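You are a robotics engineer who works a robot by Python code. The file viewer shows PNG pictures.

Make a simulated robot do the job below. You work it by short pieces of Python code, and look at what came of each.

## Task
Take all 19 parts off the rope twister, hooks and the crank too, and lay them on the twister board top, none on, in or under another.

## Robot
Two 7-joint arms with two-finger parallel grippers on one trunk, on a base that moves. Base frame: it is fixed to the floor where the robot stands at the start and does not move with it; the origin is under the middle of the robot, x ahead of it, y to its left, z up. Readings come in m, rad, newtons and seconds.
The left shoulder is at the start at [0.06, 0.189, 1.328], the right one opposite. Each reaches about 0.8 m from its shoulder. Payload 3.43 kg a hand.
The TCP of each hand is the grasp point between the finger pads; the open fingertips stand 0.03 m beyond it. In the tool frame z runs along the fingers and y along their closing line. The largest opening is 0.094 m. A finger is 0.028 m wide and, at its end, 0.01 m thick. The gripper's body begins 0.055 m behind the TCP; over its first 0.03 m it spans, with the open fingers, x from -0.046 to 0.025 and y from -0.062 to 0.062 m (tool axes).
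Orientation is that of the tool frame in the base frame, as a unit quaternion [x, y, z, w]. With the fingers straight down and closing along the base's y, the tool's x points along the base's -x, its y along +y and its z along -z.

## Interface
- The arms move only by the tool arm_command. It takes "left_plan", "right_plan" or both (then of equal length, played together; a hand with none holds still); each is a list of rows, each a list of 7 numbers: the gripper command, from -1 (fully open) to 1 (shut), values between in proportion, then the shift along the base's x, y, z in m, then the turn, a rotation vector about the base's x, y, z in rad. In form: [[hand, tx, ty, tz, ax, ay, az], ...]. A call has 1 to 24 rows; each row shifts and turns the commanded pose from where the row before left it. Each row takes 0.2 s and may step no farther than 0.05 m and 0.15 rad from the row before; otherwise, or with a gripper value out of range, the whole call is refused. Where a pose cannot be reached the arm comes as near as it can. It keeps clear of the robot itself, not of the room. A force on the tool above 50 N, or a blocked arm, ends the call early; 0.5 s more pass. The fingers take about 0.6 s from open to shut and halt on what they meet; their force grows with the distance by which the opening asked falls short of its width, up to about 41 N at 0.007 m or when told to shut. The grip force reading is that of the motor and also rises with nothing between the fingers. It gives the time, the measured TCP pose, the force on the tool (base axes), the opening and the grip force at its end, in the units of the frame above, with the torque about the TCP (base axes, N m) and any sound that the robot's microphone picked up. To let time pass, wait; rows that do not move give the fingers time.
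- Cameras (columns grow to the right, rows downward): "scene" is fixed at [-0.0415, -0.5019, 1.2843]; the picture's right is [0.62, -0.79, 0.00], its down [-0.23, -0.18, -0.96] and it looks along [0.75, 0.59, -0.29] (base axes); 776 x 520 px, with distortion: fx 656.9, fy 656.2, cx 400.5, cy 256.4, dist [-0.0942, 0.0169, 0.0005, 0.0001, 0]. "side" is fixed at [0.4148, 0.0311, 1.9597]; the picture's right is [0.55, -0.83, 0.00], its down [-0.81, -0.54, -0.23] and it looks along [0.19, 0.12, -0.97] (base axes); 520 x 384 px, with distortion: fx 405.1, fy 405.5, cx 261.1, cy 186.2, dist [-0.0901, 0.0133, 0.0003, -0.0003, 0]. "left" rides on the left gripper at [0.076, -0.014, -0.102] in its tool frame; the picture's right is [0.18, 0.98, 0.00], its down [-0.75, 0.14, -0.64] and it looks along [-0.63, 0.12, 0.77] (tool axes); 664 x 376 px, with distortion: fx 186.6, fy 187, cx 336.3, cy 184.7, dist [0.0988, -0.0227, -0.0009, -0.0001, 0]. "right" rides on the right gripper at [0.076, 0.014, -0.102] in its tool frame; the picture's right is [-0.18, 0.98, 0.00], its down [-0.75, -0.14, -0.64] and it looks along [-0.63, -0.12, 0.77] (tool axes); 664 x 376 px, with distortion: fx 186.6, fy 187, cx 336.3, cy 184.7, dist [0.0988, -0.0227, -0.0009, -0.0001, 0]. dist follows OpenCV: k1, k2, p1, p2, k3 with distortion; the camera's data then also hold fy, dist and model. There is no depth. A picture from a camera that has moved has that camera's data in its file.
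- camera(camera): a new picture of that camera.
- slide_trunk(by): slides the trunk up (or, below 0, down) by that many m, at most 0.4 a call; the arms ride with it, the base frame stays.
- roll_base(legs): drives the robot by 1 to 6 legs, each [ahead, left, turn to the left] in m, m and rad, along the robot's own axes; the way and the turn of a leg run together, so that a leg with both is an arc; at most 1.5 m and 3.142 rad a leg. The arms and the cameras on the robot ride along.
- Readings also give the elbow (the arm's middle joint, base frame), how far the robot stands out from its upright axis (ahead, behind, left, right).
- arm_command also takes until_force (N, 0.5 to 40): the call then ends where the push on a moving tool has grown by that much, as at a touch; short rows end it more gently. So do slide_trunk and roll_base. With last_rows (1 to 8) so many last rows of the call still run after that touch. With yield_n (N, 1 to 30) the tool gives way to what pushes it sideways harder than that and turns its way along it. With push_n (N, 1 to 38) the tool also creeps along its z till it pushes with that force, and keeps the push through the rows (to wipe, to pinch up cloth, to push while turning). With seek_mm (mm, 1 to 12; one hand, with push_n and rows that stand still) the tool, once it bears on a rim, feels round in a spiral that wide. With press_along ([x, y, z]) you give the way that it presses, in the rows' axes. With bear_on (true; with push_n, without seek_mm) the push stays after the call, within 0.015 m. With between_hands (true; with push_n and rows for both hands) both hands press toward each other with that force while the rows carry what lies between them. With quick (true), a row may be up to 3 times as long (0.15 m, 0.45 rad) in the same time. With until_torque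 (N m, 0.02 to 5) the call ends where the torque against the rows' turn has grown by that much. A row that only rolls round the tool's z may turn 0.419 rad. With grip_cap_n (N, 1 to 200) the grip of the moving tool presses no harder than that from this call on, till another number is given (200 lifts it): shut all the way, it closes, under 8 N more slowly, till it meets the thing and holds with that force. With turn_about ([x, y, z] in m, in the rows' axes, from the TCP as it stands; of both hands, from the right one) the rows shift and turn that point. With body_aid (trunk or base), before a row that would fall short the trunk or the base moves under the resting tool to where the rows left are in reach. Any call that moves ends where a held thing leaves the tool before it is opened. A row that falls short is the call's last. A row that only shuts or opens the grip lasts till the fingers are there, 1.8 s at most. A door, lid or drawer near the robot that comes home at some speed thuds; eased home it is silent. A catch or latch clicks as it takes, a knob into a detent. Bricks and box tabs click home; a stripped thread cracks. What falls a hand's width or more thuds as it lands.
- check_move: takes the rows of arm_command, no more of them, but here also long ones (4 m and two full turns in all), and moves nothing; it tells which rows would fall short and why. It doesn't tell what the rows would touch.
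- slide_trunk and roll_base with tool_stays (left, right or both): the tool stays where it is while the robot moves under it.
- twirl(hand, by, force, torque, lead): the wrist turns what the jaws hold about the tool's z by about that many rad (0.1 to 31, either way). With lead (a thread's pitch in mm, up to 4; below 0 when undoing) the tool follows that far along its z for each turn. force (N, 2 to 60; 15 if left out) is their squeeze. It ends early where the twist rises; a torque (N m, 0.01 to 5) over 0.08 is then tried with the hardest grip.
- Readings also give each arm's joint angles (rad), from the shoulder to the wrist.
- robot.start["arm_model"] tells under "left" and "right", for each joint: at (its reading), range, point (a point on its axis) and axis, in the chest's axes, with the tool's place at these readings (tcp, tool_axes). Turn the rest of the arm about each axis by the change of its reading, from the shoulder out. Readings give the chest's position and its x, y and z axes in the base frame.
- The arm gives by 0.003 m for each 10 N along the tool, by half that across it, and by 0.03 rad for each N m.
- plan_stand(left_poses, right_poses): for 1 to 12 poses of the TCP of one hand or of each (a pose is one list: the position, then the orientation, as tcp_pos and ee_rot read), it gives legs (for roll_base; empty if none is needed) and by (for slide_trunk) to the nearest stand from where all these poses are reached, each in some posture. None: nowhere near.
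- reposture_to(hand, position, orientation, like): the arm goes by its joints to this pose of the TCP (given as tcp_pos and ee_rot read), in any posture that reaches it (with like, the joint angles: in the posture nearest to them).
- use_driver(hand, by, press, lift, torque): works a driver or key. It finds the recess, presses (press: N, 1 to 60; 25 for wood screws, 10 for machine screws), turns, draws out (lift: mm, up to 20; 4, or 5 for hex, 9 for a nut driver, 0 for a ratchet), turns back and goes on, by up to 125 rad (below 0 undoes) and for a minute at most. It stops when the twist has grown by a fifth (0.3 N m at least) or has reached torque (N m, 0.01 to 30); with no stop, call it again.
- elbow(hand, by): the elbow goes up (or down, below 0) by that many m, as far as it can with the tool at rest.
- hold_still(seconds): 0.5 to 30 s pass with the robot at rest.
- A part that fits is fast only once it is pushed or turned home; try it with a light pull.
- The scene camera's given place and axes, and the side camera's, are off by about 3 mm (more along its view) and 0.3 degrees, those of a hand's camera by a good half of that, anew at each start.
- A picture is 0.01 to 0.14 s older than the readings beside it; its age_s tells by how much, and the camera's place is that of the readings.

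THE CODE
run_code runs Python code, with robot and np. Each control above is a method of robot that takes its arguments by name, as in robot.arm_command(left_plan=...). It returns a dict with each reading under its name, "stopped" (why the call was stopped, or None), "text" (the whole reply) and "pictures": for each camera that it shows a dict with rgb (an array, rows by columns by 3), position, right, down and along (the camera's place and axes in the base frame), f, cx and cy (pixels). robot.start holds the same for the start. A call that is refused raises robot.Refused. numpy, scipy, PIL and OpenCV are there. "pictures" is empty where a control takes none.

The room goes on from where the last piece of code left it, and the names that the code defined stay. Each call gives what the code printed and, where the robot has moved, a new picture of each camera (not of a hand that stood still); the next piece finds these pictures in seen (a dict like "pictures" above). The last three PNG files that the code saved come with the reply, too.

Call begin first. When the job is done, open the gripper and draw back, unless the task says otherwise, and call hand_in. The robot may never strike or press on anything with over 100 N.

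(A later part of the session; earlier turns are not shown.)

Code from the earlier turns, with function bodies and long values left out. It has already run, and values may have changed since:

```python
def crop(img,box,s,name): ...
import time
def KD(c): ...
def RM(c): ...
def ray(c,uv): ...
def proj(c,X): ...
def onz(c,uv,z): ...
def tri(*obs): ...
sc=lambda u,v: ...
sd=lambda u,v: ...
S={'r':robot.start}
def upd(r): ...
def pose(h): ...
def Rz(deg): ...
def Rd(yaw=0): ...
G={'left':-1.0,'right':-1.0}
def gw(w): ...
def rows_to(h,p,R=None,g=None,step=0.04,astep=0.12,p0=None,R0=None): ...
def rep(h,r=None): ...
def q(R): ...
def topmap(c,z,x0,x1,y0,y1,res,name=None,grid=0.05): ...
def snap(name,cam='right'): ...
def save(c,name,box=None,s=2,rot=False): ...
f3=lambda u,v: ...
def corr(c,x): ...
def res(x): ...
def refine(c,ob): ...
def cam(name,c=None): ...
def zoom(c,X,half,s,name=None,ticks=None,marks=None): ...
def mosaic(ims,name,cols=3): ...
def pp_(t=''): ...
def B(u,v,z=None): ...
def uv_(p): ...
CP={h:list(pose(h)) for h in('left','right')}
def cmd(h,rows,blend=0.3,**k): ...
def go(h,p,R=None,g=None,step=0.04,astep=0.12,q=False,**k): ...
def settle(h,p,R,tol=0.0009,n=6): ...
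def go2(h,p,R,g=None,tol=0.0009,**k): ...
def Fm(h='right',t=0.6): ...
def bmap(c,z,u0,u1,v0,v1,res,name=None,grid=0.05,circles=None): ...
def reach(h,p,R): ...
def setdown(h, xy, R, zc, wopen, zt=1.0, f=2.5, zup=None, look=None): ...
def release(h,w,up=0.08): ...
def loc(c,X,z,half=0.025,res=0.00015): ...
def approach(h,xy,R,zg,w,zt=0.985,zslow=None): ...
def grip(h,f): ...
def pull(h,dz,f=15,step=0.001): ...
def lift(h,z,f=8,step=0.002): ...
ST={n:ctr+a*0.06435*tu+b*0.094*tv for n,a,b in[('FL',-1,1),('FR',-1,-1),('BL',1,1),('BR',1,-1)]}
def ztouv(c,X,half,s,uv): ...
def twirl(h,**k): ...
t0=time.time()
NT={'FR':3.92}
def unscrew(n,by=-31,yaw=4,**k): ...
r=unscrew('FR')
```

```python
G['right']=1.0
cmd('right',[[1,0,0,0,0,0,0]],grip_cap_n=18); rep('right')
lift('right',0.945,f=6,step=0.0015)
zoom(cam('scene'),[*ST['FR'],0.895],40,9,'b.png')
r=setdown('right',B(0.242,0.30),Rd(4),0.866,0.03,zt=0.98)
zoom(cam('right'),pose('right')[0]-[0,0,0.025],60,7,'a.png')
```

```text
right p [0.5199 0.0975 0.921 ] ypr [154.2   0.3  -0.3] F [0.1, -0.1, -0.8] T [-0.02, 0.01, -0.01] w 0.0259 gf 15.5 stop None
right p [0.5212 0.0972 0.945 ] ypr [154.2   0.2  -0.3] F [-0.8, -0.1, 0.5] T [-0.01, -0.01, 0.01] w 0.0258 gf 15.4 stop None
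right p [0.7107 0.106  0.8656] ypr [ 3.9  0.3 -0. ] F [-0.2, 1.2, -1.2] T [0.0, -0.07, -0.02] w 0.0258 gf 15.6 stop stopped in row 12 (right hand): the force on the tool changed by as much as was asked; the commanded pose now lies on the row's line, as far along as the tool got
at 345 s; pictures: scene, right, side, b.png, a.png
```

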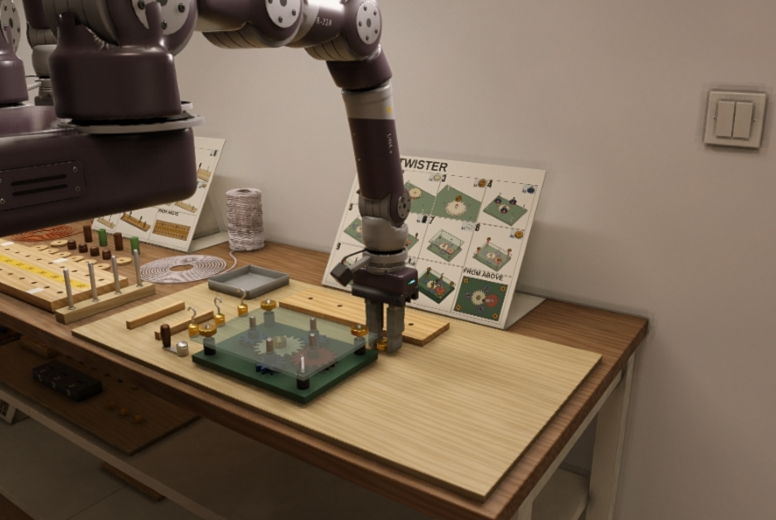

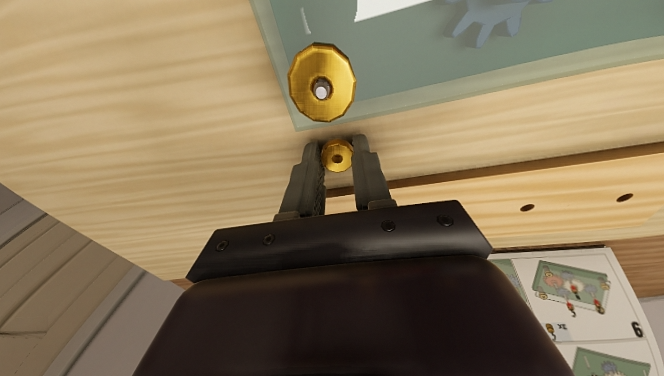

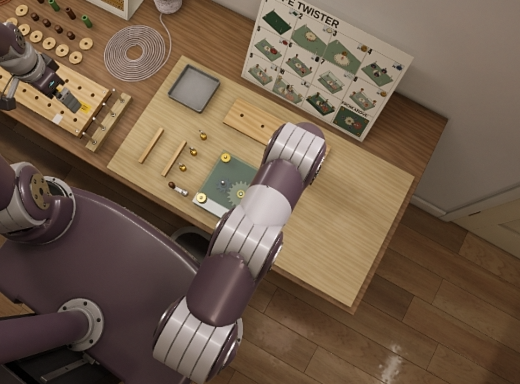

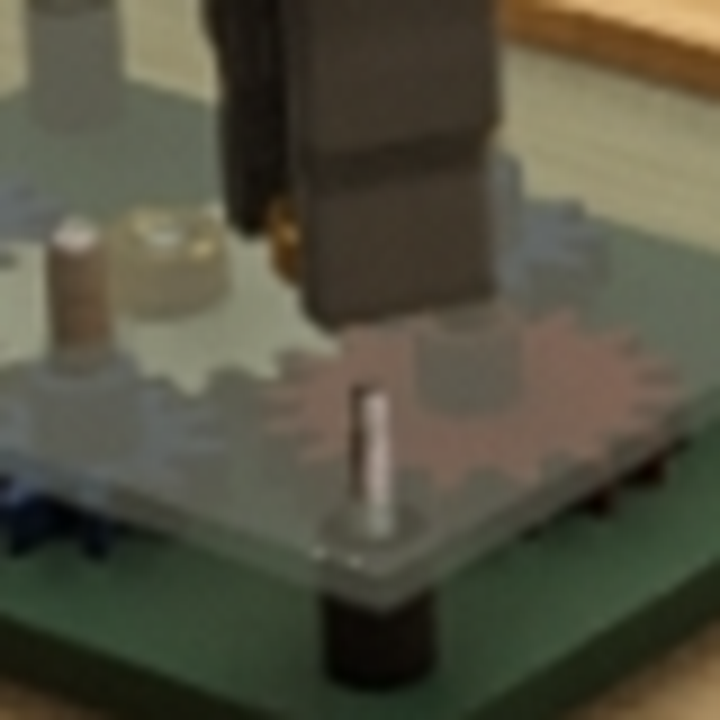

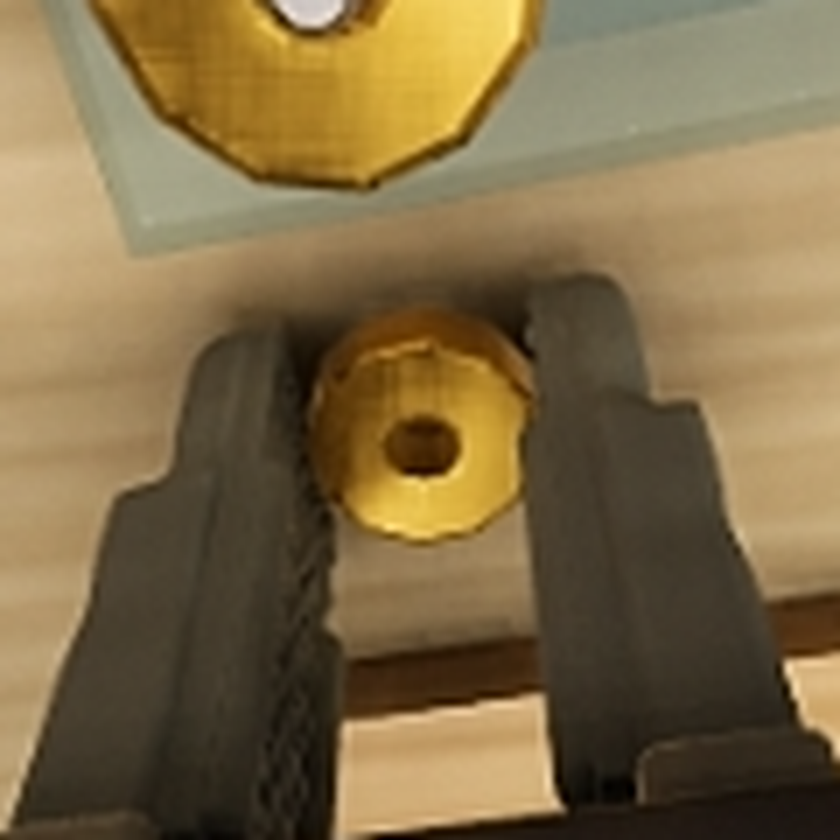

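```python
release('right',0.038,up=0.09)
def nutlook(n):
    approach('right',ST[n],Rd(94),0.9135,0.044,zt=0.96,zslow=0.94)
    c1=cam('right')
    go2('right',(*ST[n],0.9135),Rd(4),astep=0.15)
    c2=cam('right')
    mosaic([loc(cc,ST[n],0.889,half=0.02,res=0.00008) for cc in(c1,c2)],'a.png'); print(ST[n])
nutlook('BR')
```

```text
right p [0.7098 0.1065 0.957 ] ypr [ 3.9  0.1 -0.2] F [-0.3, 0.0, -0.2] T [0.02, 0.02, -0.01] w 0.038 gf 0.1 stop None
right p [0.6498 0.1084 0.913 ] ypr [94.1  0.4 -0.1] F [0.4, 1.1, 0.0] T [0.03, 0.01, -0.04] w 0.0439 gf 0.0 stop None
right p [0.65   0.1076 0.9139] ypr [ 4.  -0.2  0. ] F [-0.7, -0.3, -0.4] T [-0.02, 0.02, 0.03] w 0.0439 gf 0.1 stop None
[0.6497 0.1077]
at 358 s; pictures: scene, right, side, a.png
```

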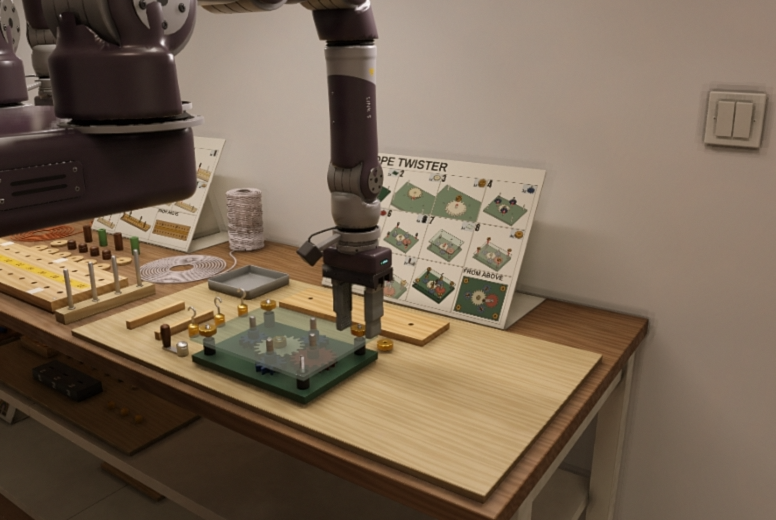

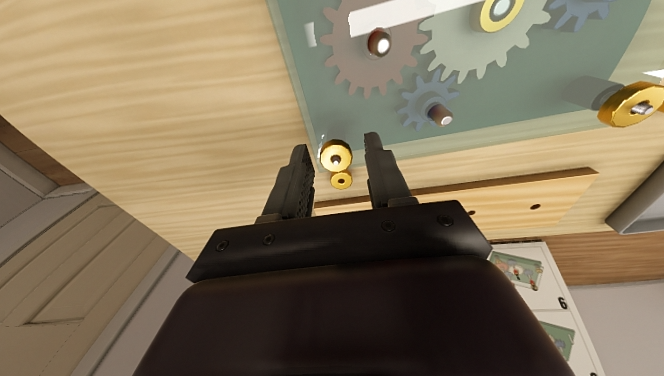

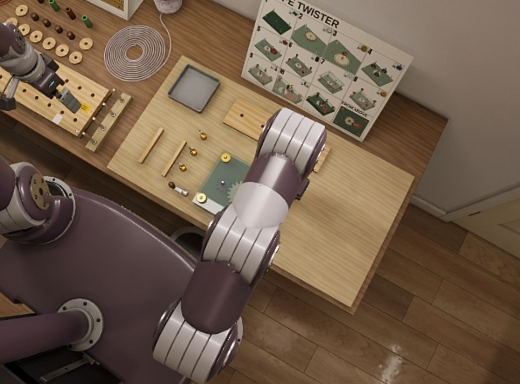

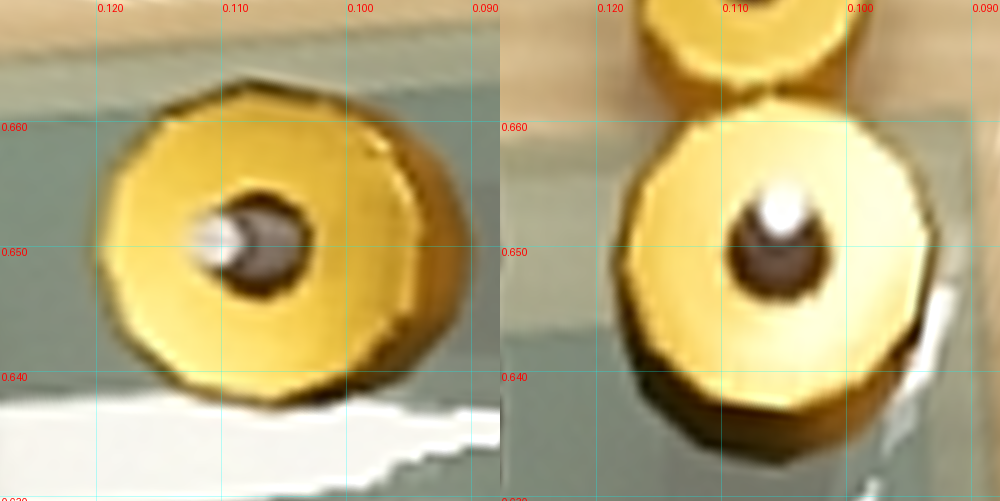

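```python
ST['BR']=np.array([0.6497,0.1064]); NT['BR']=0
r=unscrew('BR',by=-2.6,force=20,torque=0.6)
if not r['stopped']: r=unscrew('BR')
zoom(cam('scene'),[*ST['BR'],0.885],40,9,'b.png')
zoom(cam('right'),[*ST['BR'],0.889],60,7,'a.png')
```

```text
right p [0.6502 0.1066 0.9114] ypr [ 4.  -0.1  0. ] F [0.0, 0.3, 0.1] T [-0.01, -0.02, 0.04] w 0.0439 gf 0.1 stop None
right p [0.6509 0.1067 0.9116] ypr [153.1  -0.2  -0.3] F [0.1, -0.6, 0.0] T [0.0, 0.0, 0.02] w 0.0411 gf 0.0 stop None
['time: 368.9', 'fingers rolled: -2.601', 'strokes: 2']
turns 0.41397421613878715
right p [0.6505 0.1064 0.913 ] ypr [ 4.1 -0.1 -0.1] F [-0.2, 0.3, 1.1] T [-0.01, 0.02, -0.01] w 0.0411 gf 0.1 stop None
right p [0.6506 0.105  0.9164] ypr [165.9  -1.1   0.1] F [-1.5, -0.8, 0.2] T [0.0, -0.01, 0.02] w 0.041 gf 0.1 stop None
['time: 449.2', 'fingers rolled: -18.5', 'strokes: 7']
turns 3.3584275027852932
at 449 s; pictures: scene, right, side, b.png, a.png
```

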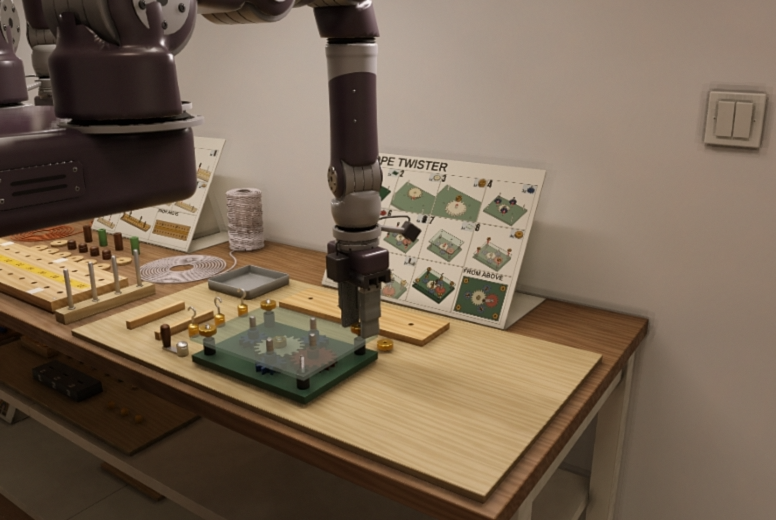

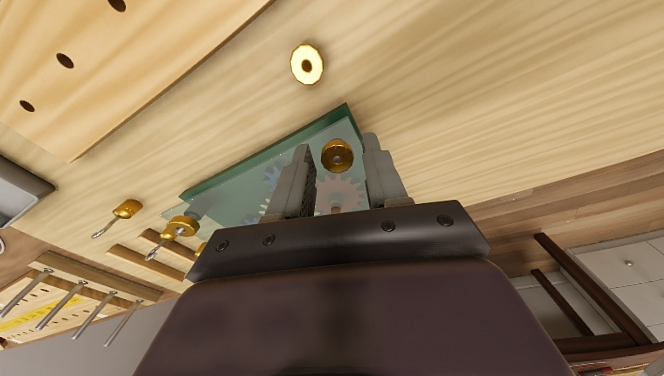

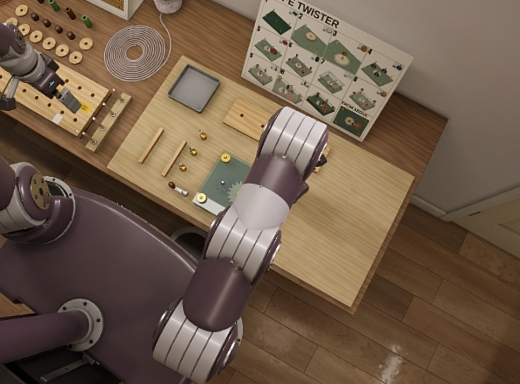

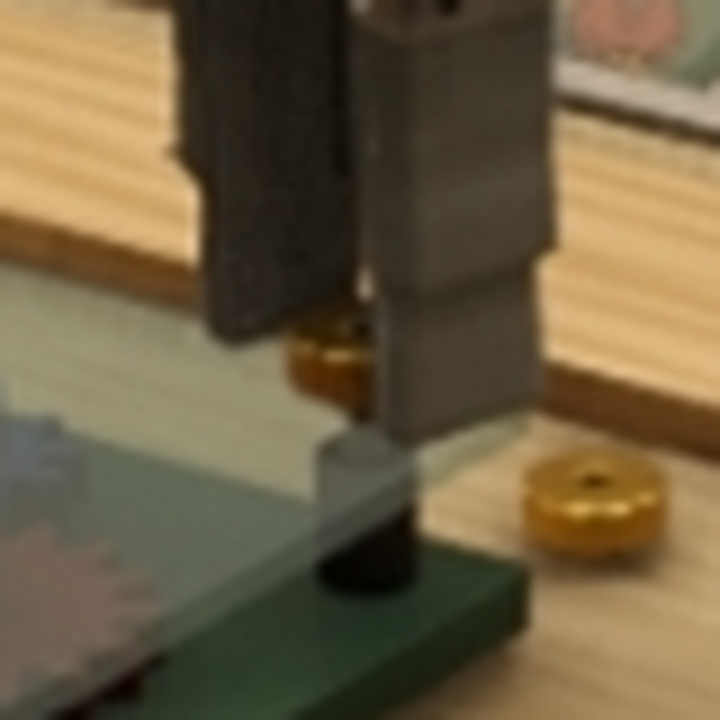

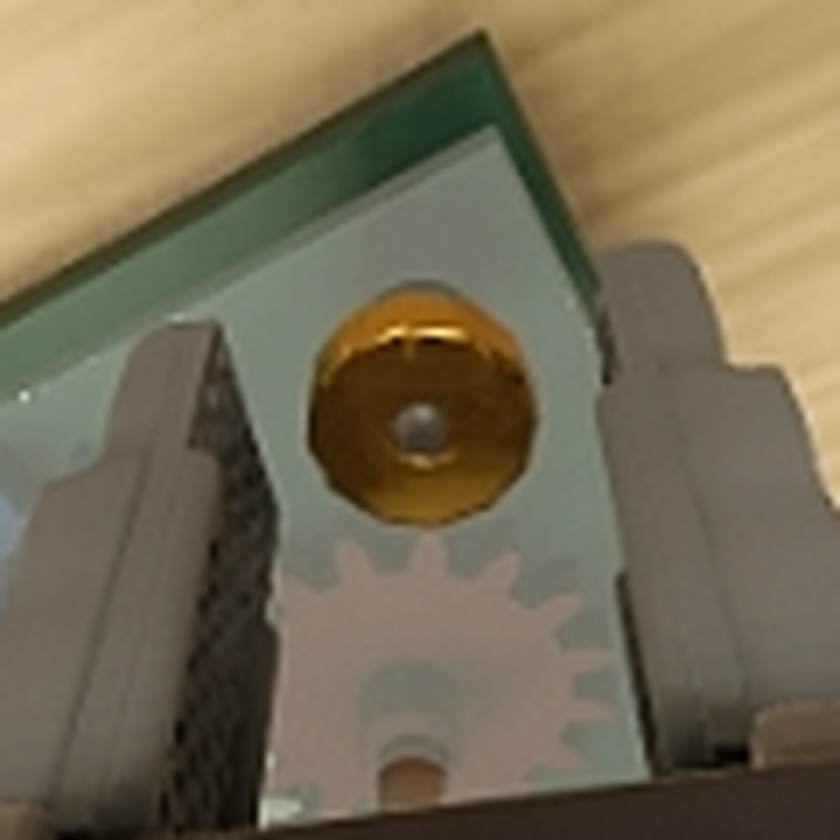

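```python
def nutaway(n,uv):
    G['right']=1.0
    cmd('right',[[1,0,0,0,0,0,0]],grip_cap_n=18); rep('right')
    assert 0.022<S['r']['right_grip_width']<0.029
    lift('right',0.945,f=6,step=0.0015)
    zoom(cam('scene'),[*ST[n],0.895],40,9,'b.png')
    r=setdown('right',B(*uv),Rd(4),0.866,0.03,zt=0.98); assert r['stopped']
    release('right',0.036,up=0.09)
    zoom(cam('right'),B(*uv,0.84),70,6,'c.png')
r=unscrew('BR')
if r['stopped'] and 'come off' in r['stopped']: nutaway('BR',(0.242,0.355))
```

```text
right p [0.6492 0.1067 0.9147] ypr [4.  0.2 0.1] F [0.1, 0.1, 0.0] T [-0.02, -0.02, 0.01] w 0.041 gf 0.1 stop None
right p [0.6499 0.1067 0.9211] ypr [174.7  -0.8  -0.8] F [0.1, 1.0, 0.2] T [0.02, 0.04, -0.01] w 0.0259 gf 12.7 stop it has come off its thread and is still held
['time: 477.2', 'fingers rolled: -6.109', 'strokes: 3', 'stopped: it has come off its thread and is still held']
turns 4.330733725927105
right p [0.6497 0.1063 0.9216] ypr [174.6  -0.9  -1. ] F [-0.3, 0.3, -0.9] T [0.04, -0.01, -0.01] w 0.0256 gf 16.6 stop None
right p [0.6493 0.1062 0.9454] ypr [174.6  -0.9  -1. ] F [0.1, 0.2, -0.1] T [-0.02, 0.01, 0.02] w 0.0256 gf 16.1 stop None
right p [0.7085 0.1623 0.8673] ypr [ 3.9  0.2 -0.2] F [-0.4, 0.4, 0.1] T [-0.01, 0.0, -0.02] w 0.0256 gf 16.3 stop stopped in row 11 (right hand): the force on the tool changed by as much as was asked; the commanded pose now lies on the row's line, as far along as the tool got
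right p [0.7062 0.1609 0.9583] ypr [ 3.9  0.1 -0.2] F [-0.8, -0.5, 0.0] T [0.02, 0.0, 0.02] w 0.0357 gf 0.0 stop None
at 498 s; pictures: scene, right, side, b.png, c.png
```

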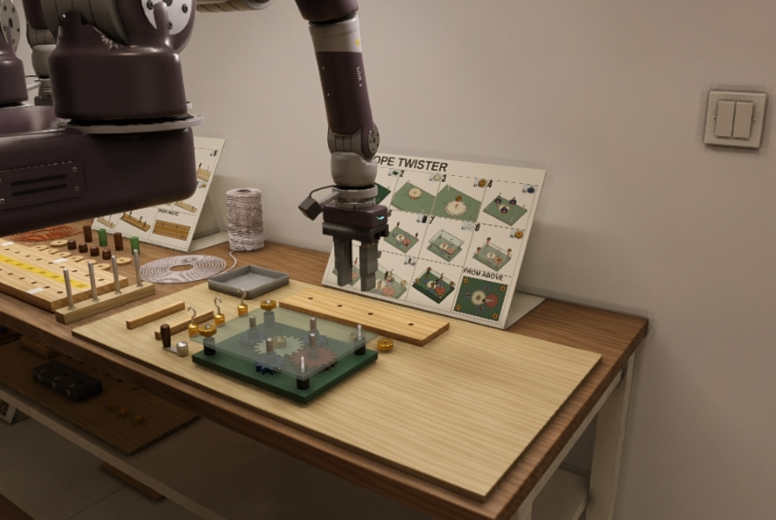

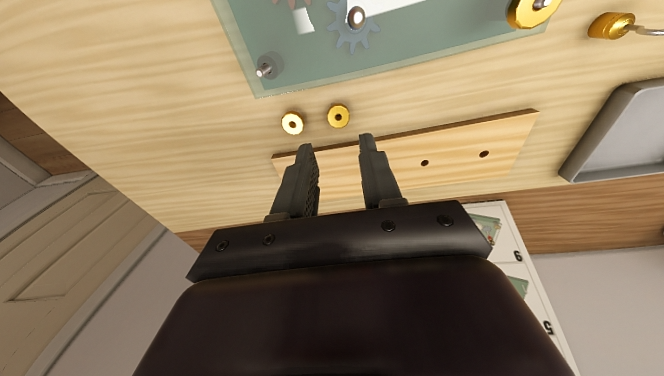

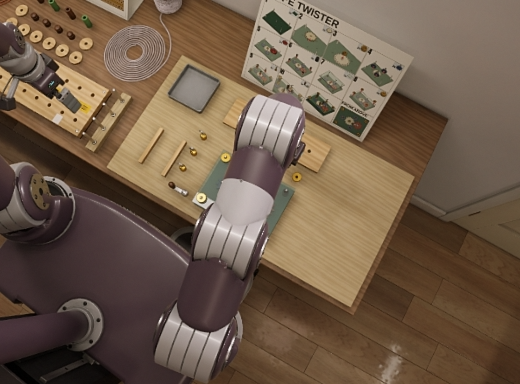

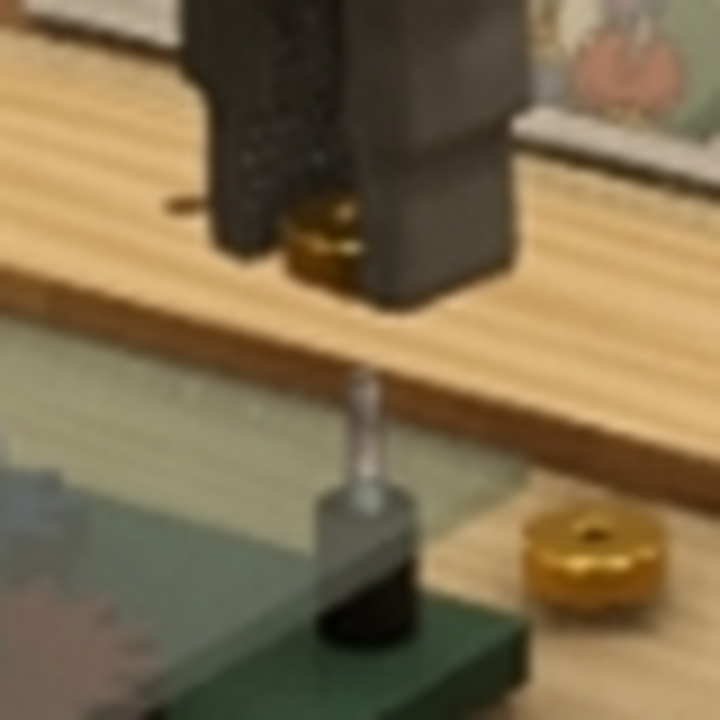

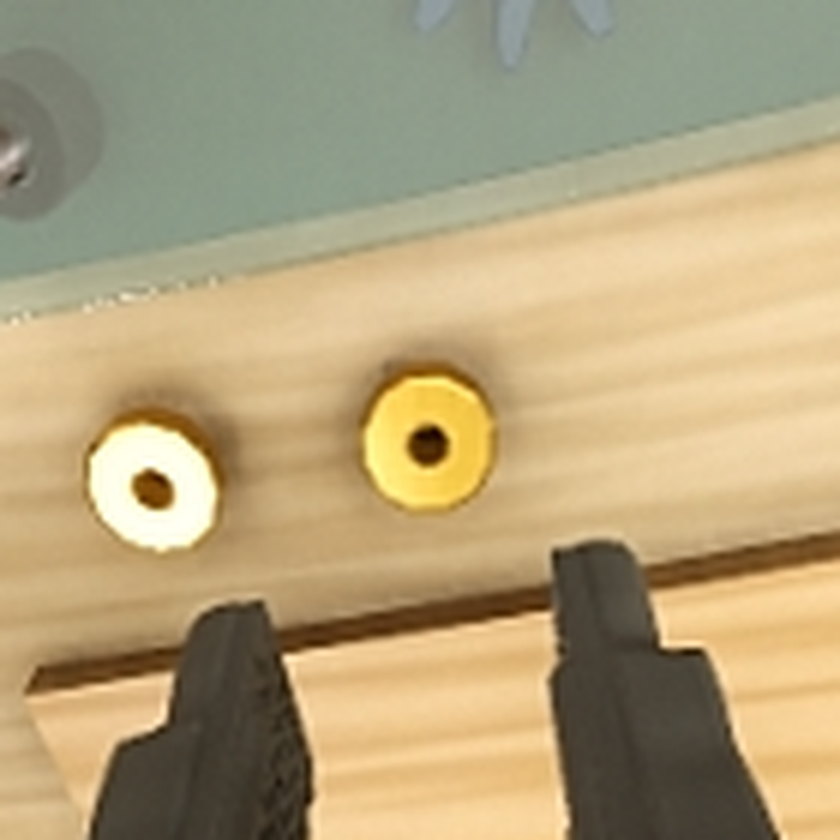

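```python
nutlook('BL')
```

```text
right p [0.6361 0.295  0.9132] ypr [94.   0.1 -0.1] F [0.4, 0.6, 0.1] T [0.0, -0.01, 0.0] w 0.0438 gf 0.0 stop None
right p [0.6357 0.2951 0.9127] ypr [ 3.8  0.2 -0.2] F [0.1, 0.3, -0.4] T [-0.03, 0.0, 0.0] w 0.0438 gf 0.1 stop None
[0.6361 0.2952]
at 510 s; pictures: scene, right, side, a.png
```

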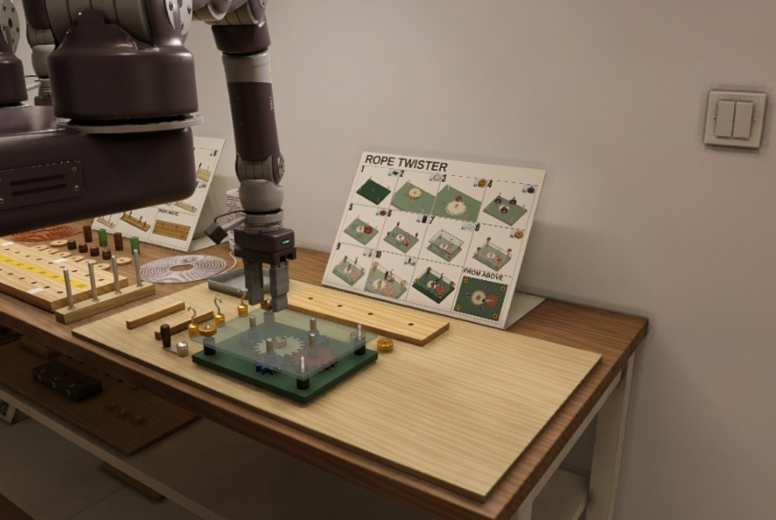

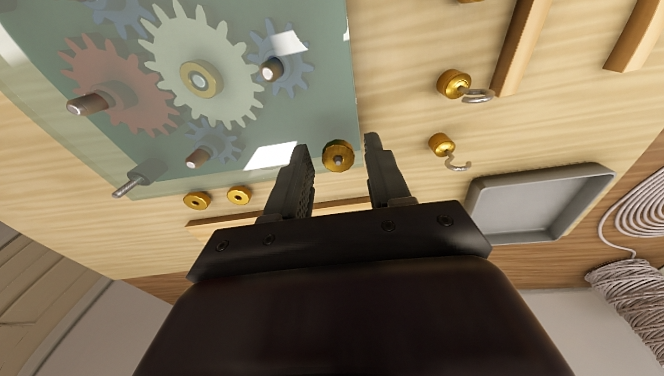

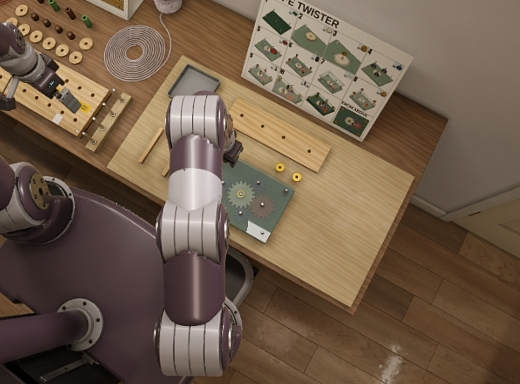

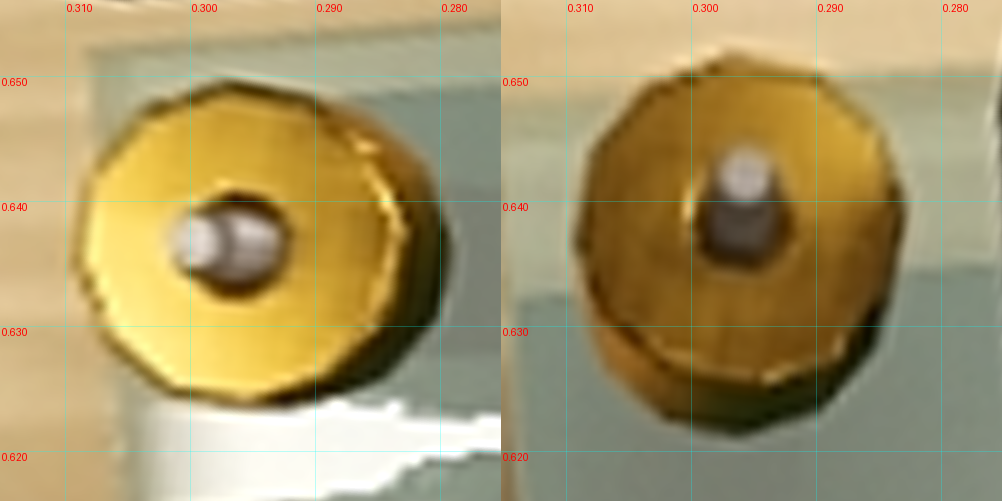

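```python
ST['BL']=np.array([0.6370,0.2960]); NT['BL']=0
r=unscrew('BL',by=-2.6,force=20,torque=0.6)
if not r['stopped']: r=unscrew('BL')
zoom(cam('scene'),[*ST['BL'],0.885],40,9,'b.png')
zoom(cam('right'),[*ST['BL'],0.889],60,7,'a.png')
```

```text
right p [0.6365 0.2966 0.9108] ypr [ 4.  -0.1  0. ] F [0.9, 0.0, -0.5] T [0.03, -0.03, 0.0] w 0.0438 gf 0.0 stop None
right p [0.6341 0.2971 0.9128] ypr [152.9   0.   -0.1] F [-0.6, 0.3, 0.5] T [0.0, 0.02, 0.01] w 0.0412 gf 0.0 stop None
['time: 521.2', 'fingers rolled: -2.601', 'strokes: 2']
turns 0.41397421613878715
right p [0.6374 0.2958 0.9117] ypr [ 4.1  0.  -0. ] F [-0.4, -0.5, 0.2] T [-0.03, 0.01, -0.01] w 0.0412 gf 0.1 stop None
right p [0.6373 0.2961 0.9158] ypr [-176.     0.2   -0.9] F [0.5, -0.8, -0.8] T [-0.02, 0.02, 0.0] w 0.0413 gf 0.1 stop None
['time: 601.9', 'fingers rolled: -18.85', 'strokes: 7']
turns 3.4141333757759034
at 602 s; pictures: scene, right, side, b.png, a.png
```

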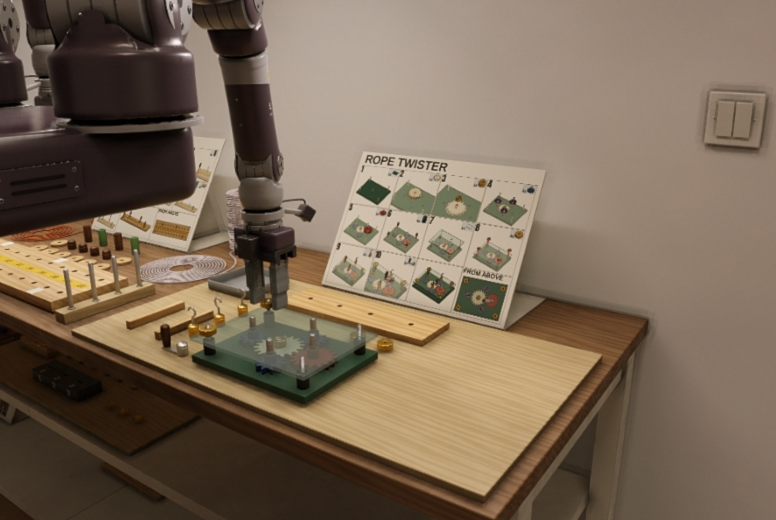

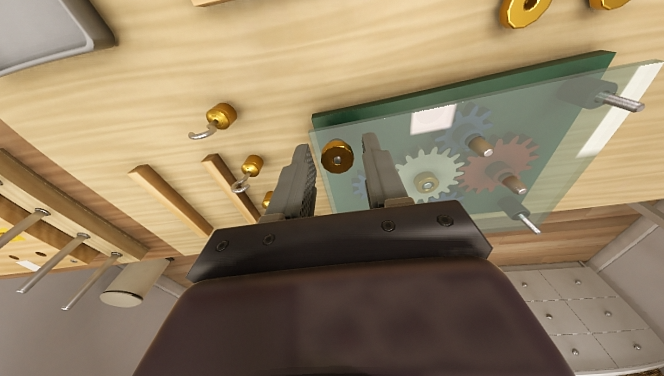

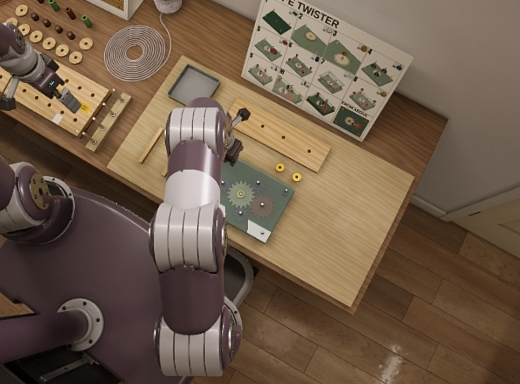

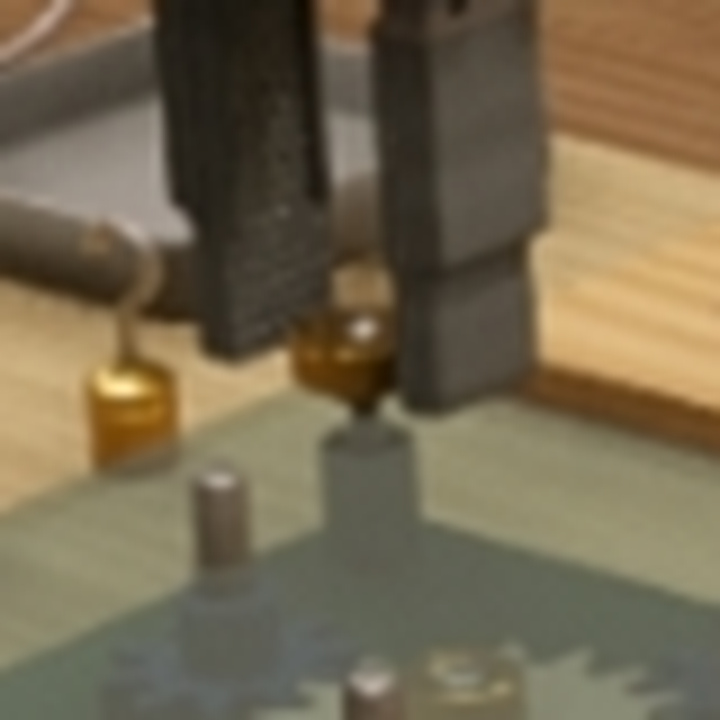

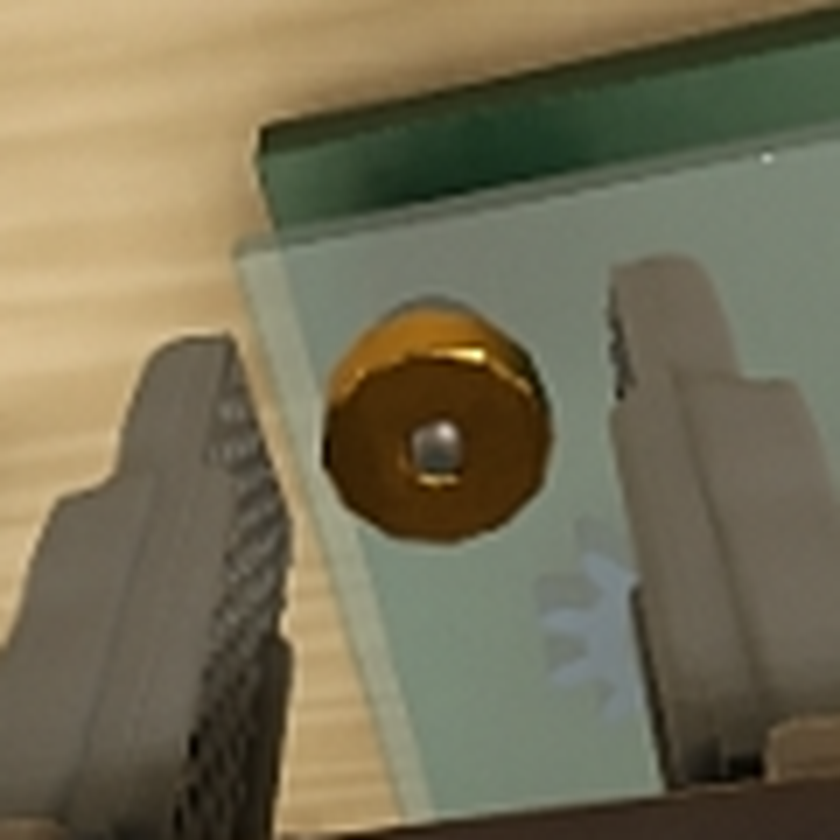

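```python
def nutaway(n,uv):
    G['right']=1.0
    cmd('right',[[1,0,0,0,0,0,0]],grip_cap_n=18); rep('right')
    assert 0.022<S['r']['right_grip_width']<0.029
    lift('right',0.945,f=6,step=0.0015)
    zoom(cam('scene'),[*ST[n],0.895],40,9,'b.png')
    go('right',(*CP['right'][0][:2],0.98),Rd(90),q=True)
    r=setdown('right',B(*uv),Rd(4),0.866,0.03,zt=0.98); assert r['stopped']
    release('right',0.036,up=0.09)
    zoom(cam('right'),B(*uv,0.84),70,6,'c.png')
r=unscrew('BL')
if r['stopped'] and 'come off' in r['stopped']: nutaway('BL',(0.242,0.41))
```

```text
right p [0.6369 0.2957 0.9146] ypr [ 4.2  0.1 -0.1] F [-1.2, 0.0, 0.8] T [-0.02, 0.03, 0.01] w 0.0413 gf 0.1 stop None
right p [0.6376 0.2958 0.9209] ypr [-175.6    0.3   -0.4] F [0.3, -1.0, -0.1] T [0.01, 0.03, 0.02] w 0.0259 gf 12.5 stop it has come off its thread and is still held
['time: 629.4', 'fingers rolled: -6.283', 'strokes: 3', 'stopped: it has come off its thread and is still held']
turns 4.414133375775903
right p [0.6368 0.2965 0.9201] ypr [-175.6    0.4   -0.5] F [0.1, -0.9, 1.1] T [0.0, -0.02, 0.02] w 0.0258 gf 16.0 stop None
right p [0.6379 0.2968 0.9439] ypr [-175.6    0.4   -0.5] F [0.1, 0.6, -1.3] T [0.0, 0.04, 0.02] w 0.0258 gf 16.3 stop None
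right p [0.7013 0.2166 0.8663] ypr [ 4.1 -0.1 -0.2] F [-1.1, 0.1, -0.9] T [-0.02, 0.03, 0.03] w 0.0258 gf 15.9 stop stopped in row 11 (right hand): the force on the tool changed by as much as was asked; the commanded pose now lies on the row's line, as far along as the tool got
right p [0.7015 0.2165 0.9568] ypr [ 4.  -0.1 -0.3] F [0.1, 0.7, 0.4] T [0.0, 0.03, 0.0] w 0.0357 gf 0.1 stop None
at 650 s; pictures: scene, right, side, b.png, c.png
```

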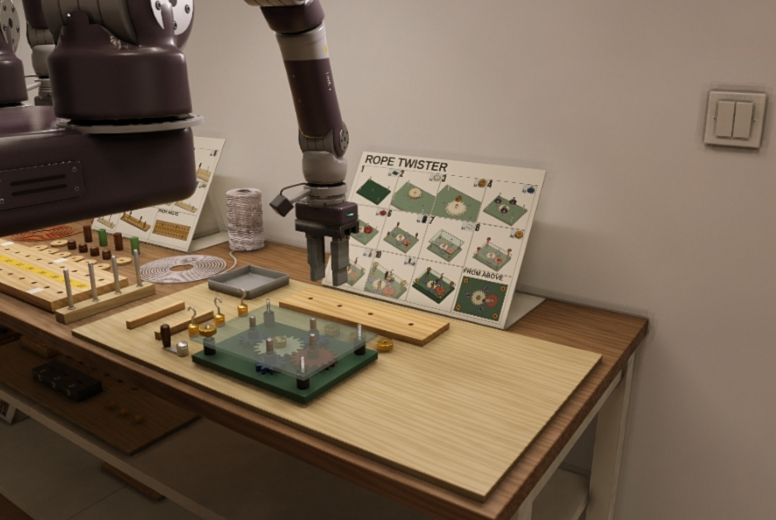

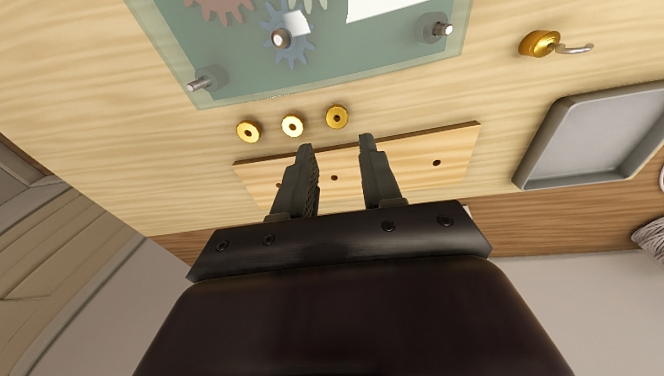

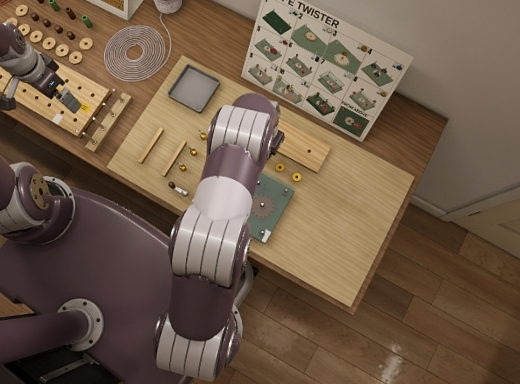

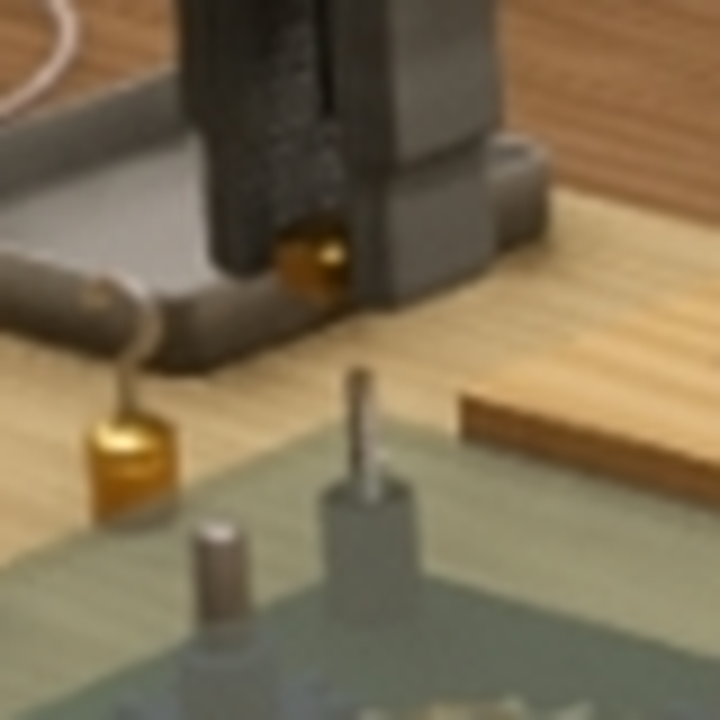

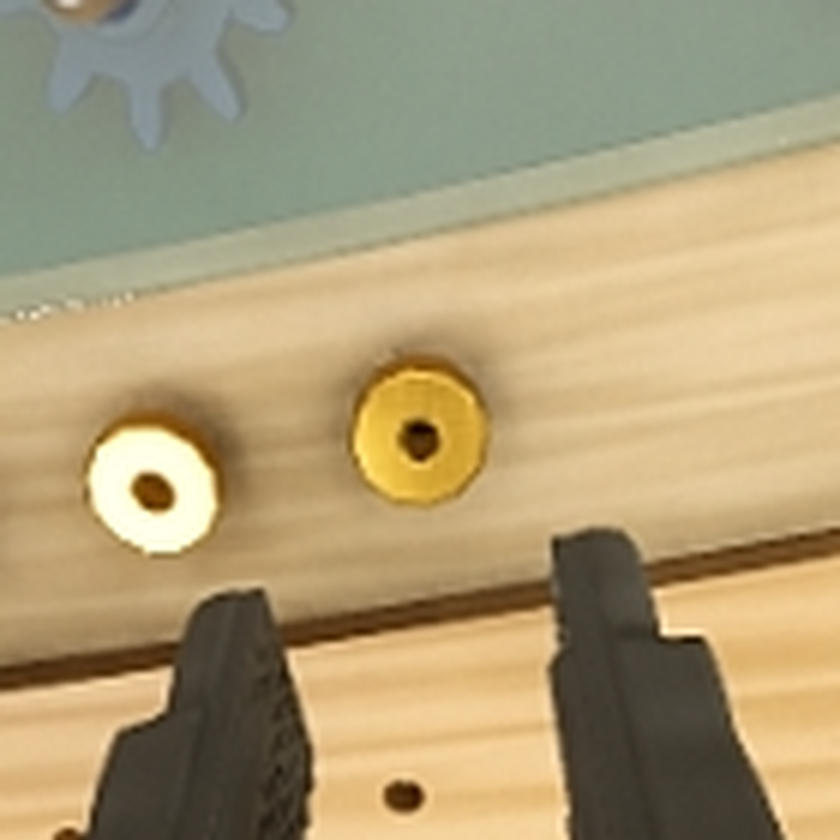

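```python
nutlook('FL')
```

```text
right p [0.5083 0.2866 0.9142] ypr [93.8  0.1 -0.2] F [-1.2, -0.2, -0.8] T [0.01, -0.02, 0.0] w 0.0439 gf 0.1 stop None
right p [0.5076 0.2868 0.9128] ypr [ 4.  -0.  -0.3] F [-0.2, -1.8, 0.8] T [0.01, 0.01, 0.01] w 0.0439 gf 0.0 stop None
[0.5077 0.2859]
at 661 s; pictures: scene, right, side, a.png
```

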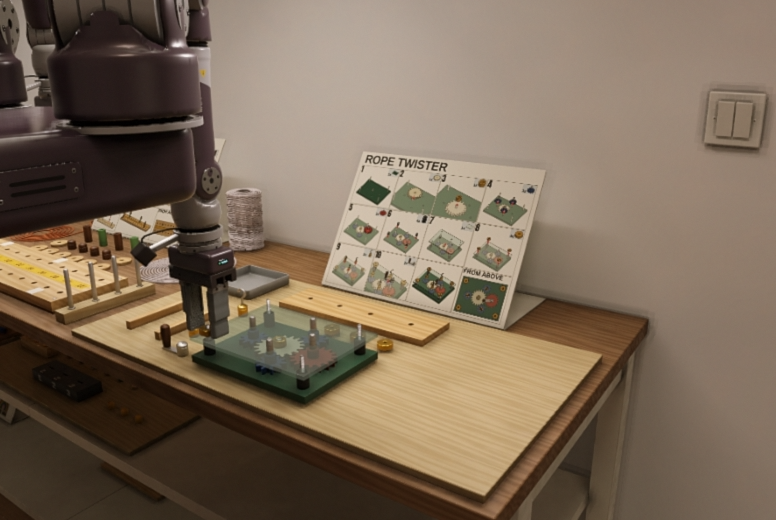

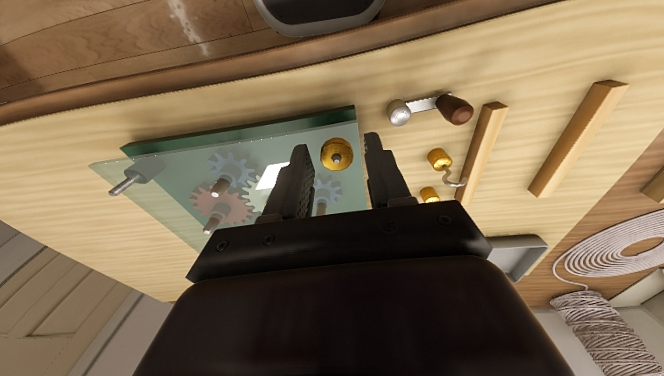

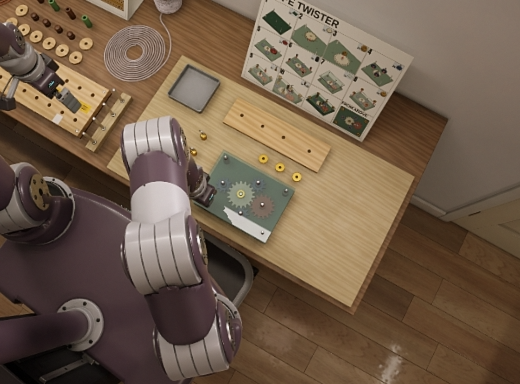

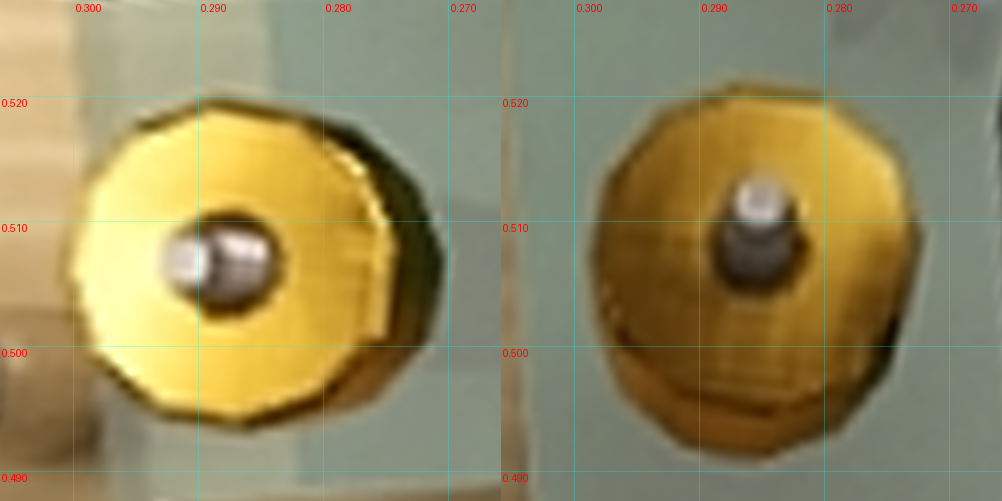

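```python
ST['FL']=np.array([0.5070,0.2859]); NT['FL']=0
r=unscrew('FL',by=-2.6,force=20,torque=0.6)
if not r['stopped']: r=unscrew('FL')
zoom(cam('scene'),[*ST['FL'],0.885],40,9,'b.png')
zoom(cam('right'),[*ST['FL'],0.889],60,7,'a.png')
```

```text
right p [0.5065 0.2864 0.9122] ypr [ 4.  -0.1 -0.1] F [-0.6, 0.8, 1.2] T [0.0, 0.01, 0.0] w 0.0439 gf 0.0 stop None
right p [0.506  0.2868 0.9124] ypr [152.8   0.   -0.1] F [-0.4, -0.7, 0.4] T [0.01, -0.01, 0.04] w 0.0408 gf 0.1 stop None
['time: 673.8', 'fingers rolled: -2.601', 'strokes: 2']
turns 0.41397421613878715
right p [0.5071 0.2862 0.911 ] ypr [ 4.  -0.1 -0.2] F [-0.5, 0.2, 0.7] T [0.02, -0.01, 0.0] w 0.0408 gf 0.0 stop None
right p [0.506  0.2881 0.9149] ypr [-149.1    0.3   -0.2] F [0.2, 0.4, 0.3] T [0.01, -0.03, 0.02] w 0.041 gf 0.1 stop None
['time: 751.8', 'fingers rolled: -19.303', 'strokes: 7']
turns 3.4862326913894632
at 752 s; pictures: scene, right, side, b.png, a.png
```

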